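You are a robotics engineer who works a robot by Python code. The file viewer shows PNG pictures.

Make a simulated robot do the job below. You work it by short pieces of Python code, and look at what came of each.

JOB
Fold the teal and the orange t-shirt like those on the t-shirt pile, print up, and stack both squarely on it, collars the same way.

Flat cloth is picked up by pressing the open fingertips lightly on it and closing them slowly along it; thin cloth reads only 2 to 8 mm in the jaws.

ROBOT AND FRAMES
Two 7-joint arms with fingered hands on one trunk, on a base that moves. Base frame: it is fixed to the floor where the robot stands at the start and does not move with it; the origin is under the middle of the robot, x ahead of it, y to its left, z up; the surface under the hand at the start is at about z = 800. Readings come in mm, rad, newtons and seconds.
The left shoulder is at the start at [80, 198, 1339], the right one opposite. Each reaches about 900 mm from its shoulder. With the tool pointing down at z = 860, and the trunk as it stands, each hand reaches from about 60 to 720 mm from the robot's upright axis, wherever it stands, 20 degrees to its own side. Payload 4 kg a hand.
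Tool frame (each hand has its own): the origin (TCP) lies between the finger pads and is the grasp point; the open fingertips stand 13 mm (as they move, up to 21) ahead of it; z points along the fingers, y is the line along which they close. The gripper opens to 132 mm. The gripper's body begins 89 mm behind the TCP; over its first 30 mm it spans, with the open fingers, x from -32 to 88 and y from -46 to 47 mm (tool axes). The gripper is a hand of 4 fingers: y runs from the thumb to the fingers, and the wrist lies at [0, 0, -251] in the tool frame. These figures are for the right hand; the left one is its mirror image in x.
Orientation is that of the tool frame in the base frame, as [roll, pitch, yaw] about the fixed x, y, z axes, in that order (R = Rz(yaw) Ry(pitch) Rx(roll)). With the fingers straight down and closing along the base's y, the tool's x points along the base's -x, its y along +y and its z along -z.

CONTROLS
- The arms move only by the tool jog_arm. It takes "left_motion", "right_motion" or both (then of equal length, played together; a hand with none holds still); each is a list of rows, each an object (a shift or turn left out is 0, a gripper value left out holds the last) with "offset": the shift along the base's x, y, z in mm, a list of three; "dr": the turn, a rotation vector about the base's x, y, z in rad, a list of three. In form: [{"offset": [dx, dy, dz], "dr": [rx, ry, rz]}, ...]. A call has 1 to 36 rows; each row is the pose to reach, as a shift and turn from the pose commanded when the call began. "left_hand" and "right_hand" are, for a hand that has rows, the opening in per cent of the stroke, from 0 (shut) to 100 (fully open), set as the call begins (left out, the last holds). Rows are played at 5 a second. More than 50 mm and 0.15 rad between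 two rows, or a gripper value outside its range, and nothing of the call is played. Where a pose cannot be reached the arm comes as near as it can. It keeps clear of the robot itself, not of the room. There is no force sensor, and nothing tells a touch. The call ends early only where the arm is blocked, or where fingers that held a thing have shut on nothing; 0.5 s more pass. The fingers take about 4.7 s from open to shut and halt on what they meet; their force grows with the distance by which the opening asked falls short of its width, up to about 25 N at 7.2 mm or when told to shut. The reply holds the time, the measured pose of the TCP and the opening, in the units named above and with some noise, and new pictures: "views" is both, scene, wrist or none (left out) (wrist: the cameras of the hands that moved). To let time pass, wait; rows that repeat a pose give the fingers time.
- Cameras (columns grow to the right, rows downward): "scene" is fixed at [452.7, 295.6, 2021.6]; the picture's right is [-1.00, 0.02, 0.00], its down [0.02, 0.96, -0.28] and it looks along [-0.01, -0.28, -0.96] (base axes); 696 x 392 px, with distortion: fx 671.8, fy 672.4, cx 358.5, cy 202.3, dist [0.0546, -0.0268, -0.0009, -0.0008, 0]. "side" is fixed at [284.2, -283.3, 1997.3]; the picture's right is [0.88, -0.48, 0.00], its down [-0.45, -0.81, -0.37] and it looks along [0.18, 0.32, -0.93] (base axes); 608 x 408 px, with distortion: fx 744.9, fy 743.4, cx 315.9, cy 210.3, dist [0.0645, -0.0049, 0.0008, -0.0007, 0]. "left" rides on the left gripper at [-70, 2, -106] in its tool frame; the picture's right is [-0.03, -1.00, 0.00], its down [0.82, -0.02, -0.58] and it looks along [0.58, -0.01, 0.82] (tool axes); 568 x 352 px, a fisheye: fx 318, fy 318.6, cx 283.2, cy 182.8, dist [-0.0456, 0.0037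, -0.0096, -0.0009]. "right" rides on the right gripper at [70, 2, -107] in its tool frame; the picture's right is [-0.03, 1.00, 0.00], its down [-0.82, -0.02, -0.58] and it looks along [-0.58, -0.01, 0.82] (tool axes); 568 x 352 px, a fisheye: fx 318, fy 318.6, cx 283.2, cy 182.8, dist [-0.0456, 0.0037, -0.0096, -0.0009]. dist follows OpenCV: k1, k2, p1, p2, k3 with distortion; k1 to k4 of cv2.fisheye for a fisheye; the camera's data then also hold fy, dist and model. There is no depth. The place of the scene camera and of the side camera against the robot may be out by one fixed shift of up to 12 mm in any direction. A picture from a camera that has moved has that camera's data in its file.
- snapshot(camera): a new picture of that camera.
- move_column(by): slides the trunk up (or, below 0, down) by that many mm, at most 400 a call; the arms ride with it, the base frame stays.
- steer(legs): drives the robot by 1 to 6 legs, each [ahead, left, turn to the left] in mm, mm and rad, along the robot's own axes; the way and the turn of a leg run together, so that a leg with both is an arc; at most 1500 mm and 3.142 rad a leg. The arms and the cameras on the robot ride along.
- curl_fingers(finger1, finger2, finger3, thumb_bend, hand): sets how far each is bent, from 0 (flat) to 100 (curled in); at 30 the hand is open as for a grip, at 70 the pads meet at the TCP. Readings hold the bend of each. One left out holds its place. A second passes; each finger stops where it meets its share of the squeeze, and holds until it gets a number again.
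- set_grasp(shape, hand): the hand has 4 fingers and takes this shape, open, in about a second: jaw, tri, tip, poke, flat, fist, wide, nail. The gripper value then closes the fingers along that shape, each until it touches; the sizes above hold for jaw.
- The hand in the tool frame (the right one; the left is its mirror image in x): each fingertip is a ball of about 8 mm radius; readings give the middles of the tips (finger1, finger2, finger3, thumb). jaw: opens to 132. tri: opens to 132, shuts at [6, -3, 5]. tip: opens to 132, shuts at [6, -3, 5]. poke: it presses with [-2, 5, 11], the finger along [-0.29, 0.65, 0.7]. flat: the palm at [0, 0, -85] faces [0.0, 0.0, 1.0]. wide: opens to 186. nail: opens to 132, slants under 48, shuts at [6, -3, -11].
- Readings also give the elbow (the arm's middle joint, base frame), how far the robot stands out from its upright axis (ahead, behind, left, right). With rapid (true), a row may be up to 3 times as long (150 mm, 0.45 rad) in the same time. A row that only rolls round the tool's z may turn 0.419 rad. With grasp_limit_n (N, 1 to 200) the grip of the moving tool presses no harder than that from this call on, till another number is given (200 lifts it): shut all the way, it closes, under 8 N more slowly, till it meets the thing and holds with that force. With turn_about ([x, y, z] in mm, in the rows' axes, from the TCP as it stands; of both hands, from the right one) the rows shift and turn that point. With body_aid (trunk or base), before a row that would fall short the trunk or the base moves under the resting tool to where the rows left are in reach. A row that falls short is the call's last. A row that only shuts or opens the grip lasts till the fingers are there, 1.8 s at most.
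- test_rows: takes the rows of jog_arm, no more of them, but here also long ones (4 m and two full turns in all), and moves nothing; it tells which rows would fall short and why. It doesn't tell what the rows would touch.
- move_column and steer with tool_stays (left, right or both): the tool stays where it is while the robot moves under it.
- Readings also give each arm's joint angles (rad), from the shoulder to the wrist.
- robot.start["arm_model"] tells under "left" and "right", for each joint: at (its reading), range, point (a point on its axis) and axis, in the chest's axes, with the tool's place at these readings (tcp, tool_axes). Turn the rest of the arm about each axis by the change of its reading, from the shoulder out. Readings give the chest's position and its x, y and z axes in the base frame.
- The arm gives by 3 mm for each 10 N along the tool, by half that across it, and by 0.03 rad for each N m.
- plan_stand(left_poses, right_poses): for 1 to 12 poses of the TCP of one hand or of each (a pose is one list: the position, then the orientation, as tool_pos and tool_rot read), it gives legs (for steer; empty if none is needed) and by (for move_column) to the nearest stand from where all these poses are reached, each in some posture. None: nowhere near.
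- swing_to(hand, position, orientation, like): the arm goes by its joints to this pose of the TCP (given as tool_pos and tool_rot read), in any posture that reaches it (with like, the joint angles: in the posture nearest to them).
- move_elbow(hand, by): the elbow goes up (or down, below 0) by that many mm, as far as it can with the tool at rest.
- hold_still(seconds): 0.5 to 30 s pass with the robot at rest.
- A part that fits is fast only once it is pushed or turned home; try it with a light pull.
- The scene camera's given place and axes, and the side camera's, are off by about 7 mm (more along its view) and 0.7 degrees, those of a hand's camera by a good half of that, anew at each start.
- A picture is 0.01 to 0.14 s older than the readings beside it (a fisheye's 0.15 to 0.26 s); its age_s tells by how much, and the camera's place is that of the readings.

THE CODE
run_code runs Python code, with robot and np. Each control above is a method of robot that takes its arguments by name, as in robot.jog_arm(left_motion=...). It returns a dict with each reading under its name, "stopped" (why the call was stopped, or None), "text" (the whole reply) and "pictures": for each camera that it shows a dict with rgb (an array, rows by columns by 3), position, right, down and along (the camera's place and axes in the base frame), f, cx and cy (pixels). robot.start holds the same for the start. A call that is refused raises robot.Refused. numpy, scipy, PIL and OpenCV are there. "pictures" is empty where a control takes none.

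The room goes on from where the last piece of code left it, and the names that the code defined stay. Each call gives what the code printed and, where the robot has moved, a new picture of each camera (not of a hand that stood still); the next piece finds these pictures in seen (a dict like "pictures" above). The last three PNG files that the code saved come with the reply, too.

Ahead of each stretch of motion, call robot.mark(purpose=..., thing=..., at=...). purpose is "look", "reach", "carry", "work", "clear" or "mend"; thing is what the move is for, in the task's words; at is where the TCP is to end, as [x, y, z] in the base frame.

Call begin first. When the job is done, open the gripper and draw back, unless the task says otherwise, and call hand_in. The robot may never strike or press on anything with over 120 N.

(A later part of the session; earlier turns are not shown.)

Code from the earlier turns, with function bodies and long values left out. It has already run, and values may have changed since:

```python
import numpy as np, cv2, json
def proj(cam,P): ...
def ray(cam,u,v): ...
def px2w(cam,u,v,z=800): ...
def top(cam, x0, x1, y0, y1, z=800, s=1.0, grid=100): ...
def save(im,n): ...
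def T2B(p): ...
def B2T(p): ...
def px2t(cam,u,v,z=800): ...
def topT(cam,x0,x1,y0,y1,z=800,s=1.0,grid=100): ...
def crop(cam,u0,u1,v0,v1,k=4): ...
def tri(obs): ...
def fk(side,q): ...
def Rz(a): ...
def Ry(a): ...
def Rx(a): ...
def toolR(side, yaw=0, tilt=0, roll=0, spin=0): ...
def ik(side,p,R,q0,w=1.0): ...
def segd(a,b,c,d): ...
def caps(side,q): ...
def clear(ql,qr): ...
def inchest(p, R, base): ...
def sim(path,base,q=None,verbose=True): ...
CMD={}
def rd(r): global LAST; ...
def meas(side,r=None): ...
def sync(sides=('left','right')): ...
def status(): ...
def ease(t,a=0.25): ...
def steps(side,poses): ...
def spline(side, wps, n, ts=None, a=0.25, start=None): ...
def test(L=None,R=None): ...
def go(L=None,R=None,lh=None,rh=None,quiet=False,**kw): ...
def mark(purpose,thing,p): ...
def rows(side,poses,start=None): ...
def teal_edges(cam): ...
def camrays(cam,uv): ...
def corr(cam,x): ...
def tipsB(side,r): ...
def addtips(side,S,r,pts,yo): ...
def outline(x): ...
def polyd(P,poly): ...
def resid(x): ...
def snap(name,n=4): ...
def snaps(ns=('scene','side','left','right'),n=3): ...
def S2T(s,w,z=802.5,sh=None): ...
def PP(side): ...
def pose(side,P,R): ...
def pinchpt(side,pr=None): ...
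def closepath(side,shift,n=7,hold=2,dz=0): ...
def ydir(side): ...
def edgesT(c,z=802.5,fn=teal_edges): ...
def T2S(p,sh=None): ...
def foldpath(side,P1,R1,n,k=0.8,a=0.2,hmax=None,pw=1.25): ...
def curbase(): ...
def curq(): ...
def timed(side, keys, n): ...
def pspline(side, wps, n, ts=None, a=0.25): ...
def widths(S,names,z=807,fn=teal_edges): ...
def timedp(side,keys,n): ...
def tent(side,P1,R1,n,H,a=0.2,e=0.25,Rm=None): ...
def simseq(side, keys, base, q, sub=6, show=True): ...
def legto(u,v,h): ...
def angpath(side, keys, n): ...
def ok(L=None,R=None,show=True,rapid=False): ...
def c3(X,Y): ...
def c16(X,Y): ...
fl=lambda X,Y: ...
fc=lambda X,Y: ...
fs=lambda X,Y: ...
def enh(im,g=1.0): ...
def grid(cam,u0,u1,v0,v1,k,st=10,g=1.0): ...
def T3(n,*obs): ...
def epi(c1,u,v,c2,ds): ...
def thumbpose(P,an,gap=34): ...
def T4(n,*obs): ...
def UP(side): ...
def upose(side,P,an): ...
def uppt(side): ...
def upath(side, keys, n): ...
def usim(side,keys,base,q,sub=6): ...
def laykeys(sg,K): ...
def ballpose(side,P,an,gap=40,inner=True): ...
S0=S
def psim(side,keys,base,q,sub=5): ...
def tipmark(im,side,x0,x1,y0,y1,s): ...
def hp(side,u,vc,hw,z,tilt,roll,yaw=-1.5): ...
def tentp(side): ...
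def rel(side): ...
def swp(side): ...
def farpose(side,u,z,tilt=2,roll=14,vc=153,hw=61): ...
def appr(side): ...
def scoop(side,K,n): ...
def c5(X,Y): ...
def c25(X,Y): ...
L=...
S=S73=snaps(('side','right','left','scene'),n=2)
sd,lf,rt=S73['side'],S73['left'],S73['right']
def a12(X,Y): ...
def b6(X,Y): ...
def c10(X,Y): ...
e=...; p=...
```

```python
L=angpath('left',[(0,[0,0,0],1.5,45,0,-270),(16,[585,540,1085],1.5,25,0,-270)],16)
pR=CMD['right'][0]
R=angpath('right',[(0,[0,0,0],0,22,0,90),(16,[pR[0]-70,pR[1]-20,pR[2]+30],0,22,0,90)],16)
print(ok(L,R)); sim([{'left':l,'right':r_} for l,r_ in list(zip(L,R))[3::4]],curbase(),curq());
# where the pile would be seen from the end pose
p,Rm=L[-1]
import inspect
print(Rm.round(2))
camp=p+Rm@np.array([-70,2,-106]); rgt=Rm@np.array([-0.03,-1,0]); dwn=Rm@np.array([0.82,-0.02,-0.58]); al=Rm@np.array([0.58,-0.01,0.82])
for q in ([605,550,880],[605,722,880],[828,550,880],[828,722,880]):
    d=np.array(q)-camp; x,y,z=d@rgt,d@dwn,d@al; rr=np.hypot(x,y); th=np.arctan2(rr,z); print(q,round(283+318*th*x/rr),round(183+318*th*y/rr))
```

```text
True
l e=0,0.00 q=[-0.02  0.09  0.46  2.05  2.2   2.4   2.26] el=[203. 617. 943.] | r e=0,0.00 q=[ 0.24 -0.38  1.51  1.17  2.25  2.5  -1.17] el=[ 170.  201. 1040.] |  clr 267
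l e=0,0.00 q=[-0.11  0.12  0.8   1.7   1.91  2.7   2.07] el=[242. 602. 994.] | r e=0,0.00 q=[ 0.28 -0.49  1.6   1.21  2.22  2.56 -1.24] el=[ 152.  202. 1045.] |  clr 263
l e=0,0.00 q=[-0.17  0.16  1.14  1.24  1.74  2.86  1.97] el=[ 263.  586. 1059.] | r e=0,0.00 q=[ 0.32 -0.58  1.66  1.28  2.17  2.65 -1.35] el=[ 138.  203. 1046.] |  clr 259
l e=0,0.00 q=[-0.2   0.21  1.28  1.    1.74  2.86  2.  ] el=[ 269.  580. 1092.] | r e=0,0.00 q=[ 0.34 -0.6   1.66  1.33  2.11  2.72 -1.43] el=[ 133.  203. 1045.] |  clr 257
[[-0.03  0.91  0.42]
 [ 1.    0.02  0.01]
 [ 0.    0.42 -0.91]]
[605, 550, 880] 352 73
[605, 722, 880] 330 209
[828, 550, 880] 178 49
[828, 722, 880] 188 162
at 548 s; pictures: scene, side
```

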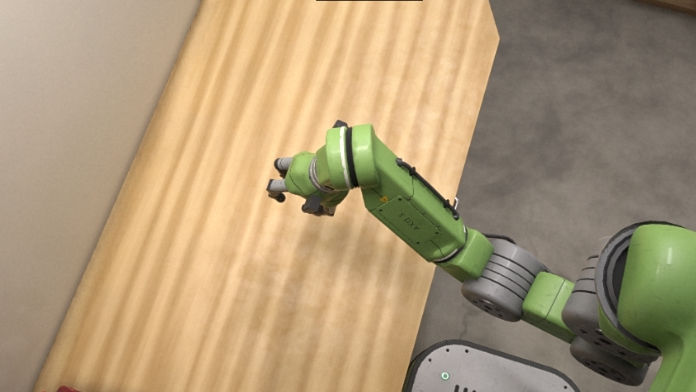

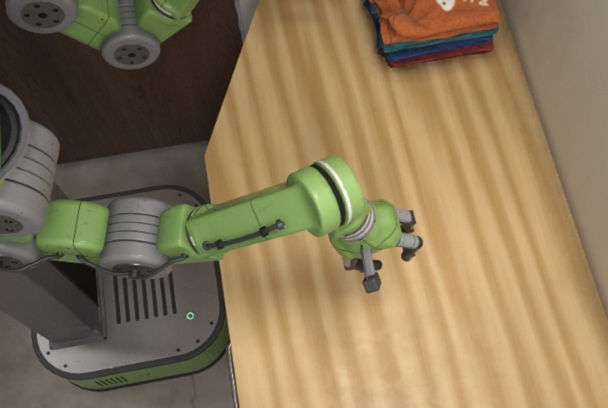

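```python
L=angpath('left',[(0,[0,0,0],1.5,45,0,-270),(16,[570,555,1075],1.5,34,0,-270)],16)
R=angpath('right',[(0,[0,0,0],0,22,0,90),(16,[pR[0]-60,pR[1]-20,pR[2]+20],0,25,0,90)],16)
assert ok(L,R); sim([{'left':l,'right':r_} for l,r_ in list(zip(L,R))[7::8]],curbase(),curq());
mark('clear','t-shirt pile',L[-1][0])
r=go(L,R,lh=100,rh=100)
S=S74=snaps(('side','right','left','scene'),n=2)
save(crop(S74['left'],130,460,0,260,4),'a.png')
save(np.hstack([topT(S74[c],560,880,480,780,z=890,s=2.4,grid=50) for c in ('left','side')]),'b.png')
save(crop(S74['right'],100,340,220,352,5),'c.png')
```

```text
l e=0,0.00 q=[-0.09  0.09  0.68  1.88  2.01  2.58  2.16] el=[226. 606. 972.] | r e=0,0.00 q=[ 0.28 -0.47  1.54  1.26  2.27  2.51 -1.21] el=[ 152.  202. 1036.] |  clr 263
l e=0,0.00 q=[-0.19  0.11  1.06  1.46  1.77  2.8   2.02] el=[ 252.  585. 1035.] | r e=0,0.00 q=[ 0.34 -0.61  1.6   1.38  2.27  2.55 -1.28] el=[ 127.  205. 1034.] |  clr 255
t 551.3 stopped None base [124.0, 405.0, -0.326] chest [126.3, 404.8, 1234.9]
left [ 569.6  553.7 1074.6] err [-0.4 -1.3 -0.4] rot err [-0.002  0.002  0.001] gap 131.5 bend [30.0, 30.0, 30.0, 30.0] q [-0.19  0.13  1.01  1.51  1.69  2.88  1.95] elbow [ 255.  585. 1032.]
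right [459.1 123.7 999.4] err [ 0.4 -0.4 -0.4] rot err [-0.002  0.005 -0.   ] gap 130.5 bend [30.0, 30.0, 30.0, 30.0] q [ 0.34 -0.55  1.52  1.44  2.2   2.64 -1.35] elbow [ 134.  203. 1026.]
at 551 s; pictures: scene, right, left, side, a.png, b.png, c.png
```

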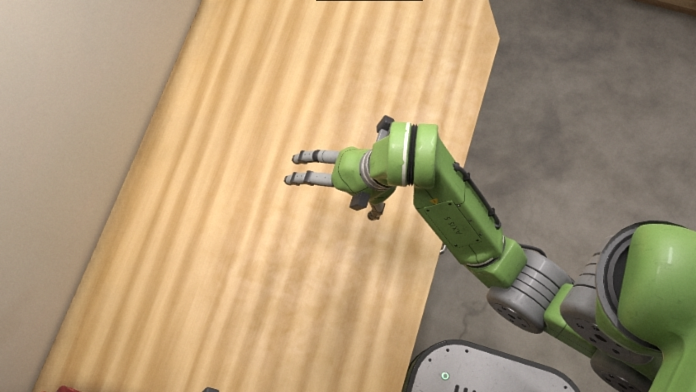

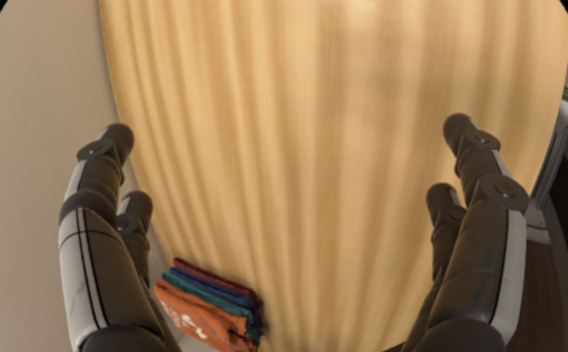

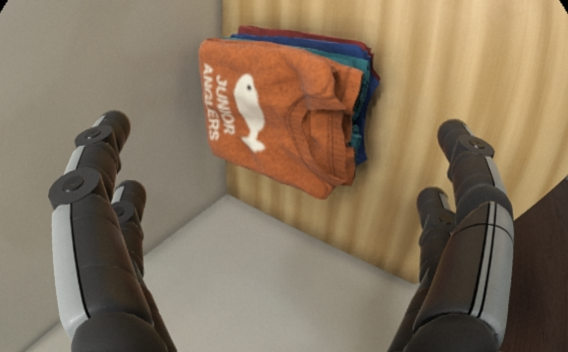

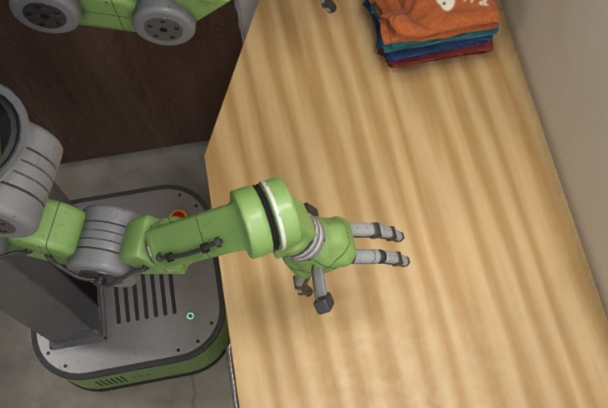

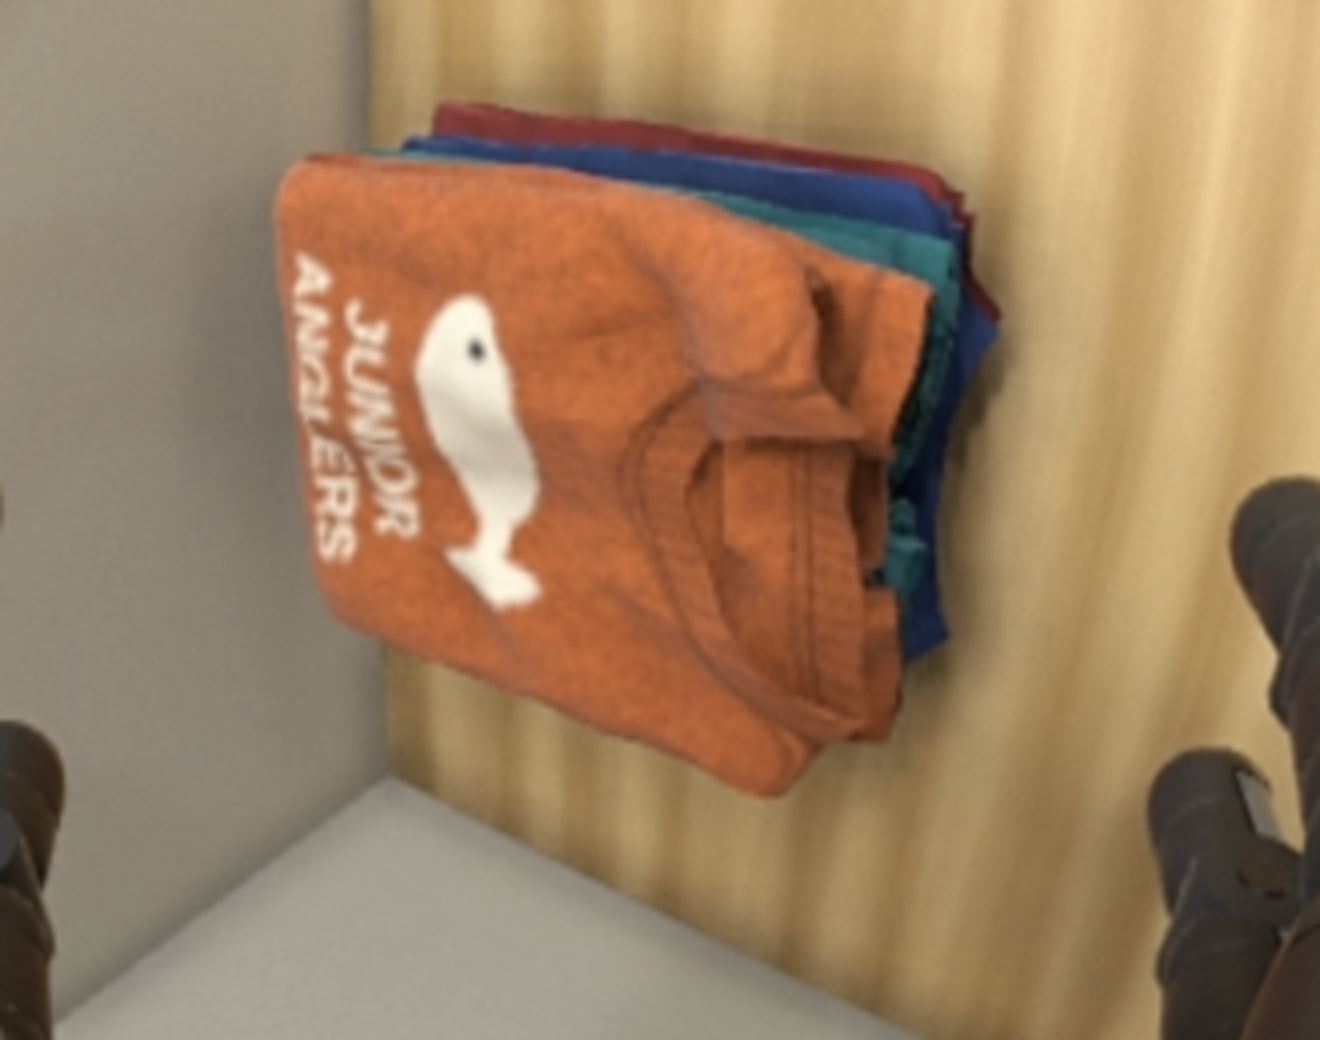

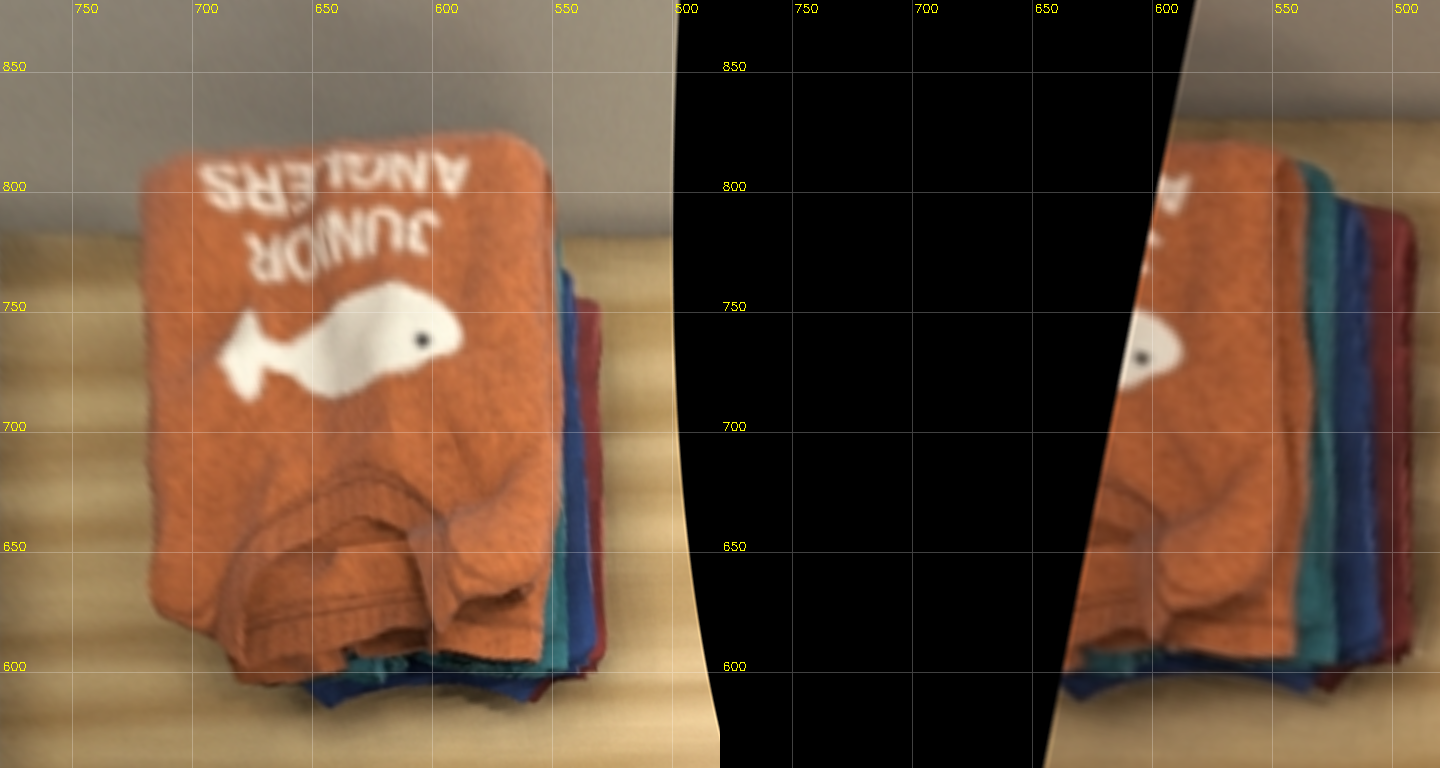

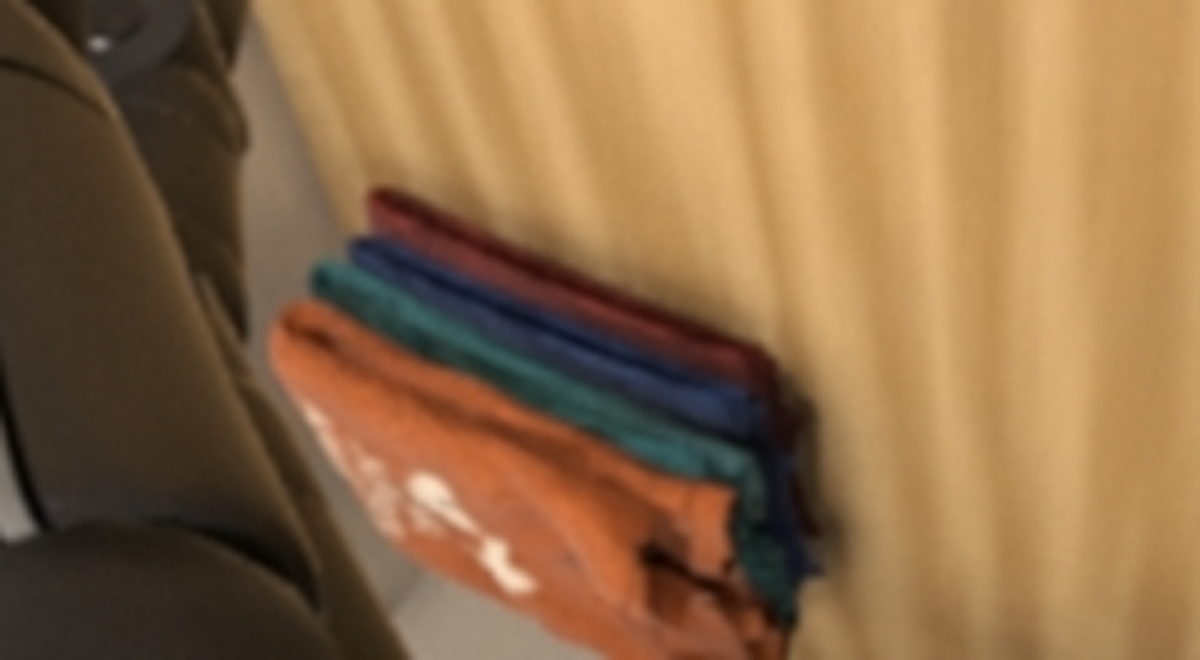

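```python
import time
time.sleep(2.5)
S75=snaps(('side','scene'),n=2)
save(np.vstack([np.hstack([np.asarray(crop(X['side'],340,540,0,90,3)) for X in (S0,S73,S75)]),
                np.hstack([np.asarray(crop(X['scene'],270,470,0,40,3)) for X in (S0,S73,S75)])]),'a.png')
save(np.hstack([np.asarray(crop(X['scene'],0,696,0,392,1.2)) for X in (S0,S75)]),'b.png')
```

```text
at 551 s; pictures: a.png, b.png
```

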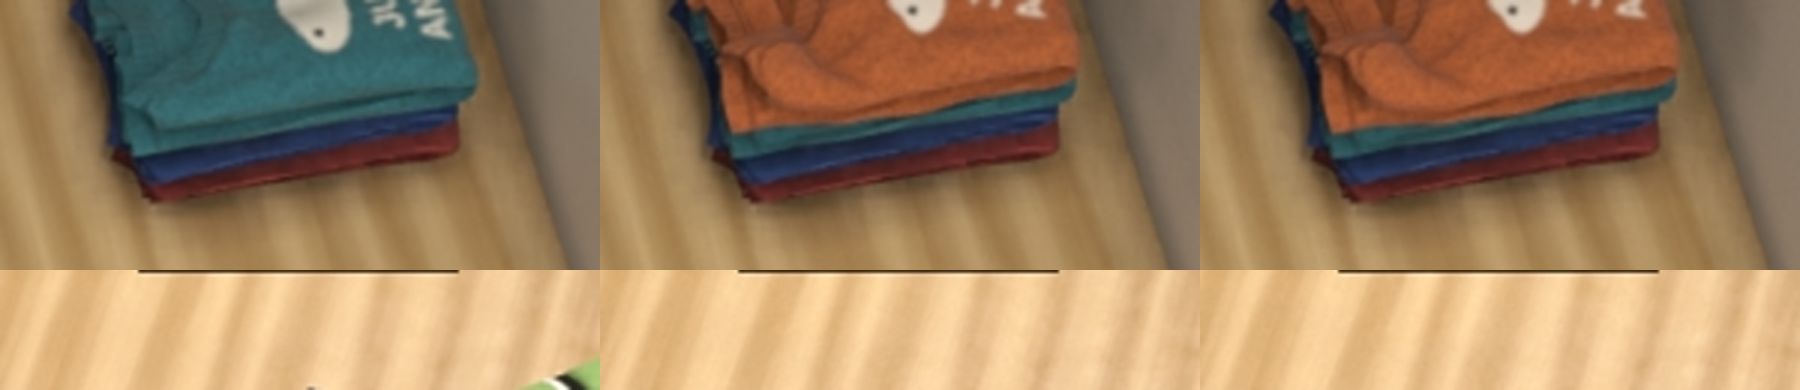

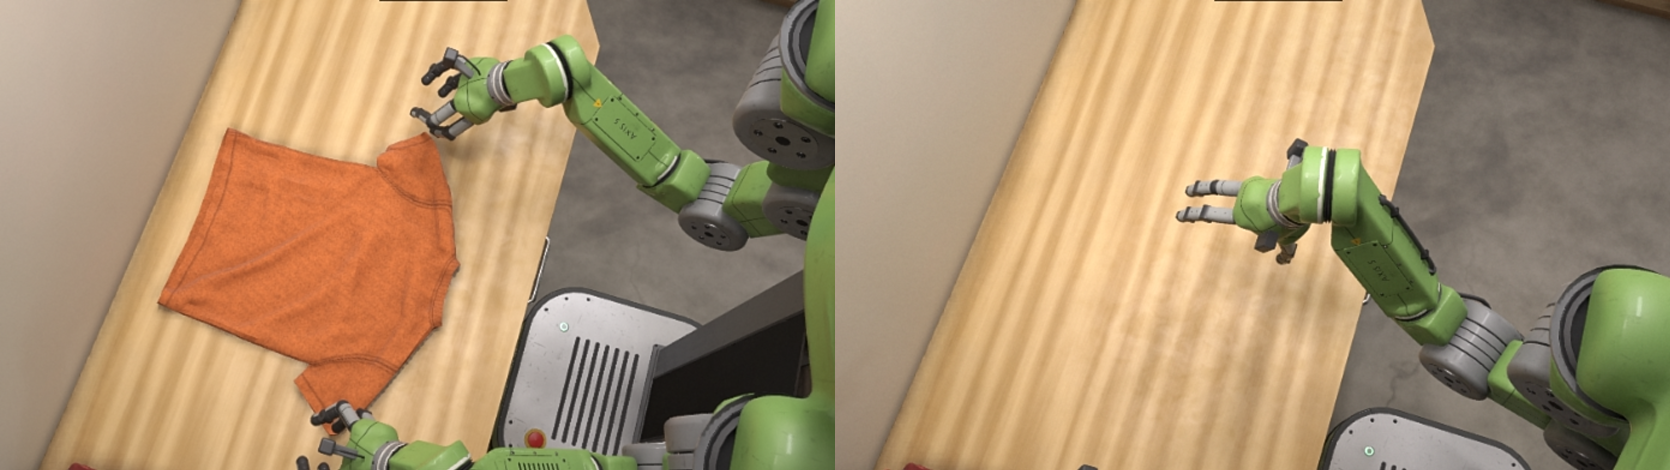

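```python
P0=robot.start['pictures']
save(np.vstack([np.hstack([np.asarray(crop(X['side'],0,608,0,408,1.3)) for X in (P0,S75)])]),'a.png')
save(np.hstack([np.asarray(crop(X['side'],340,540,0,90,4)) for X in (P0,S75)]),'b.png')
```

```text
at 551 s; pictures: a.png, b.png
```

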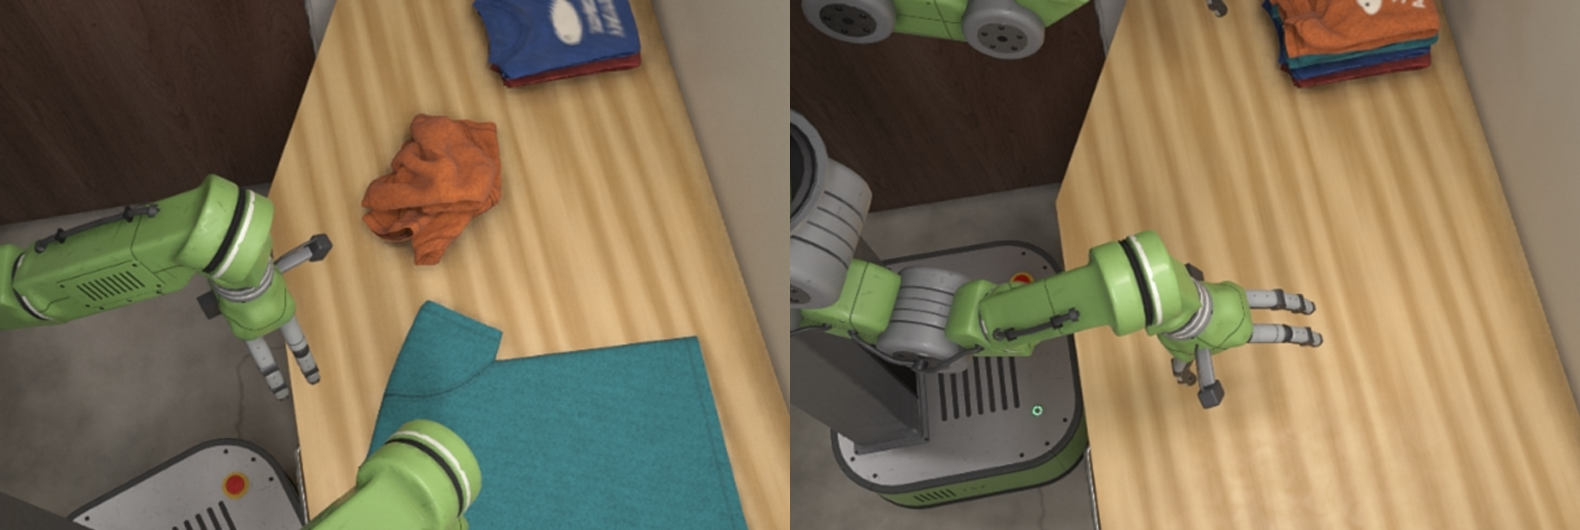

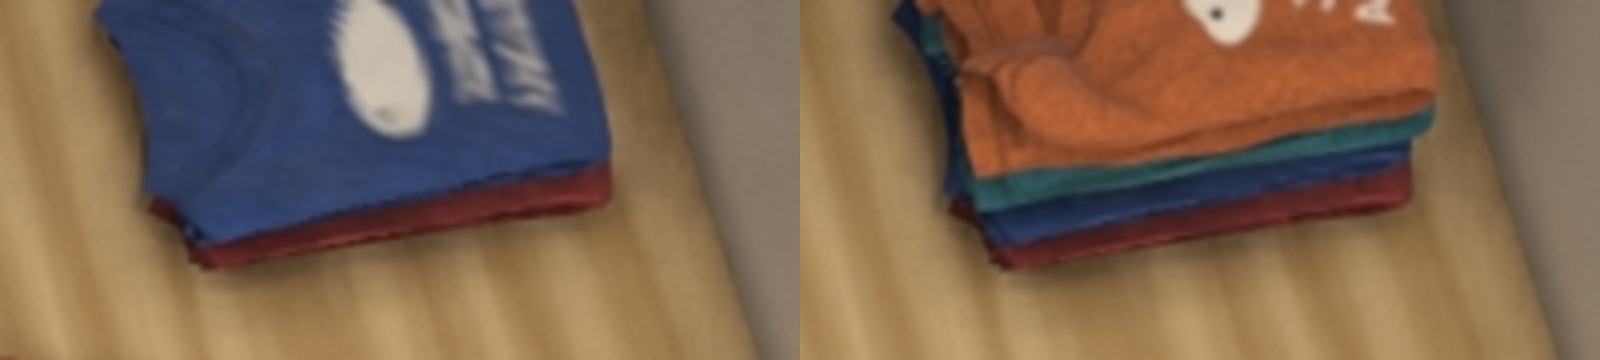

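Request:
hand_in()

```text
Handed in.
```

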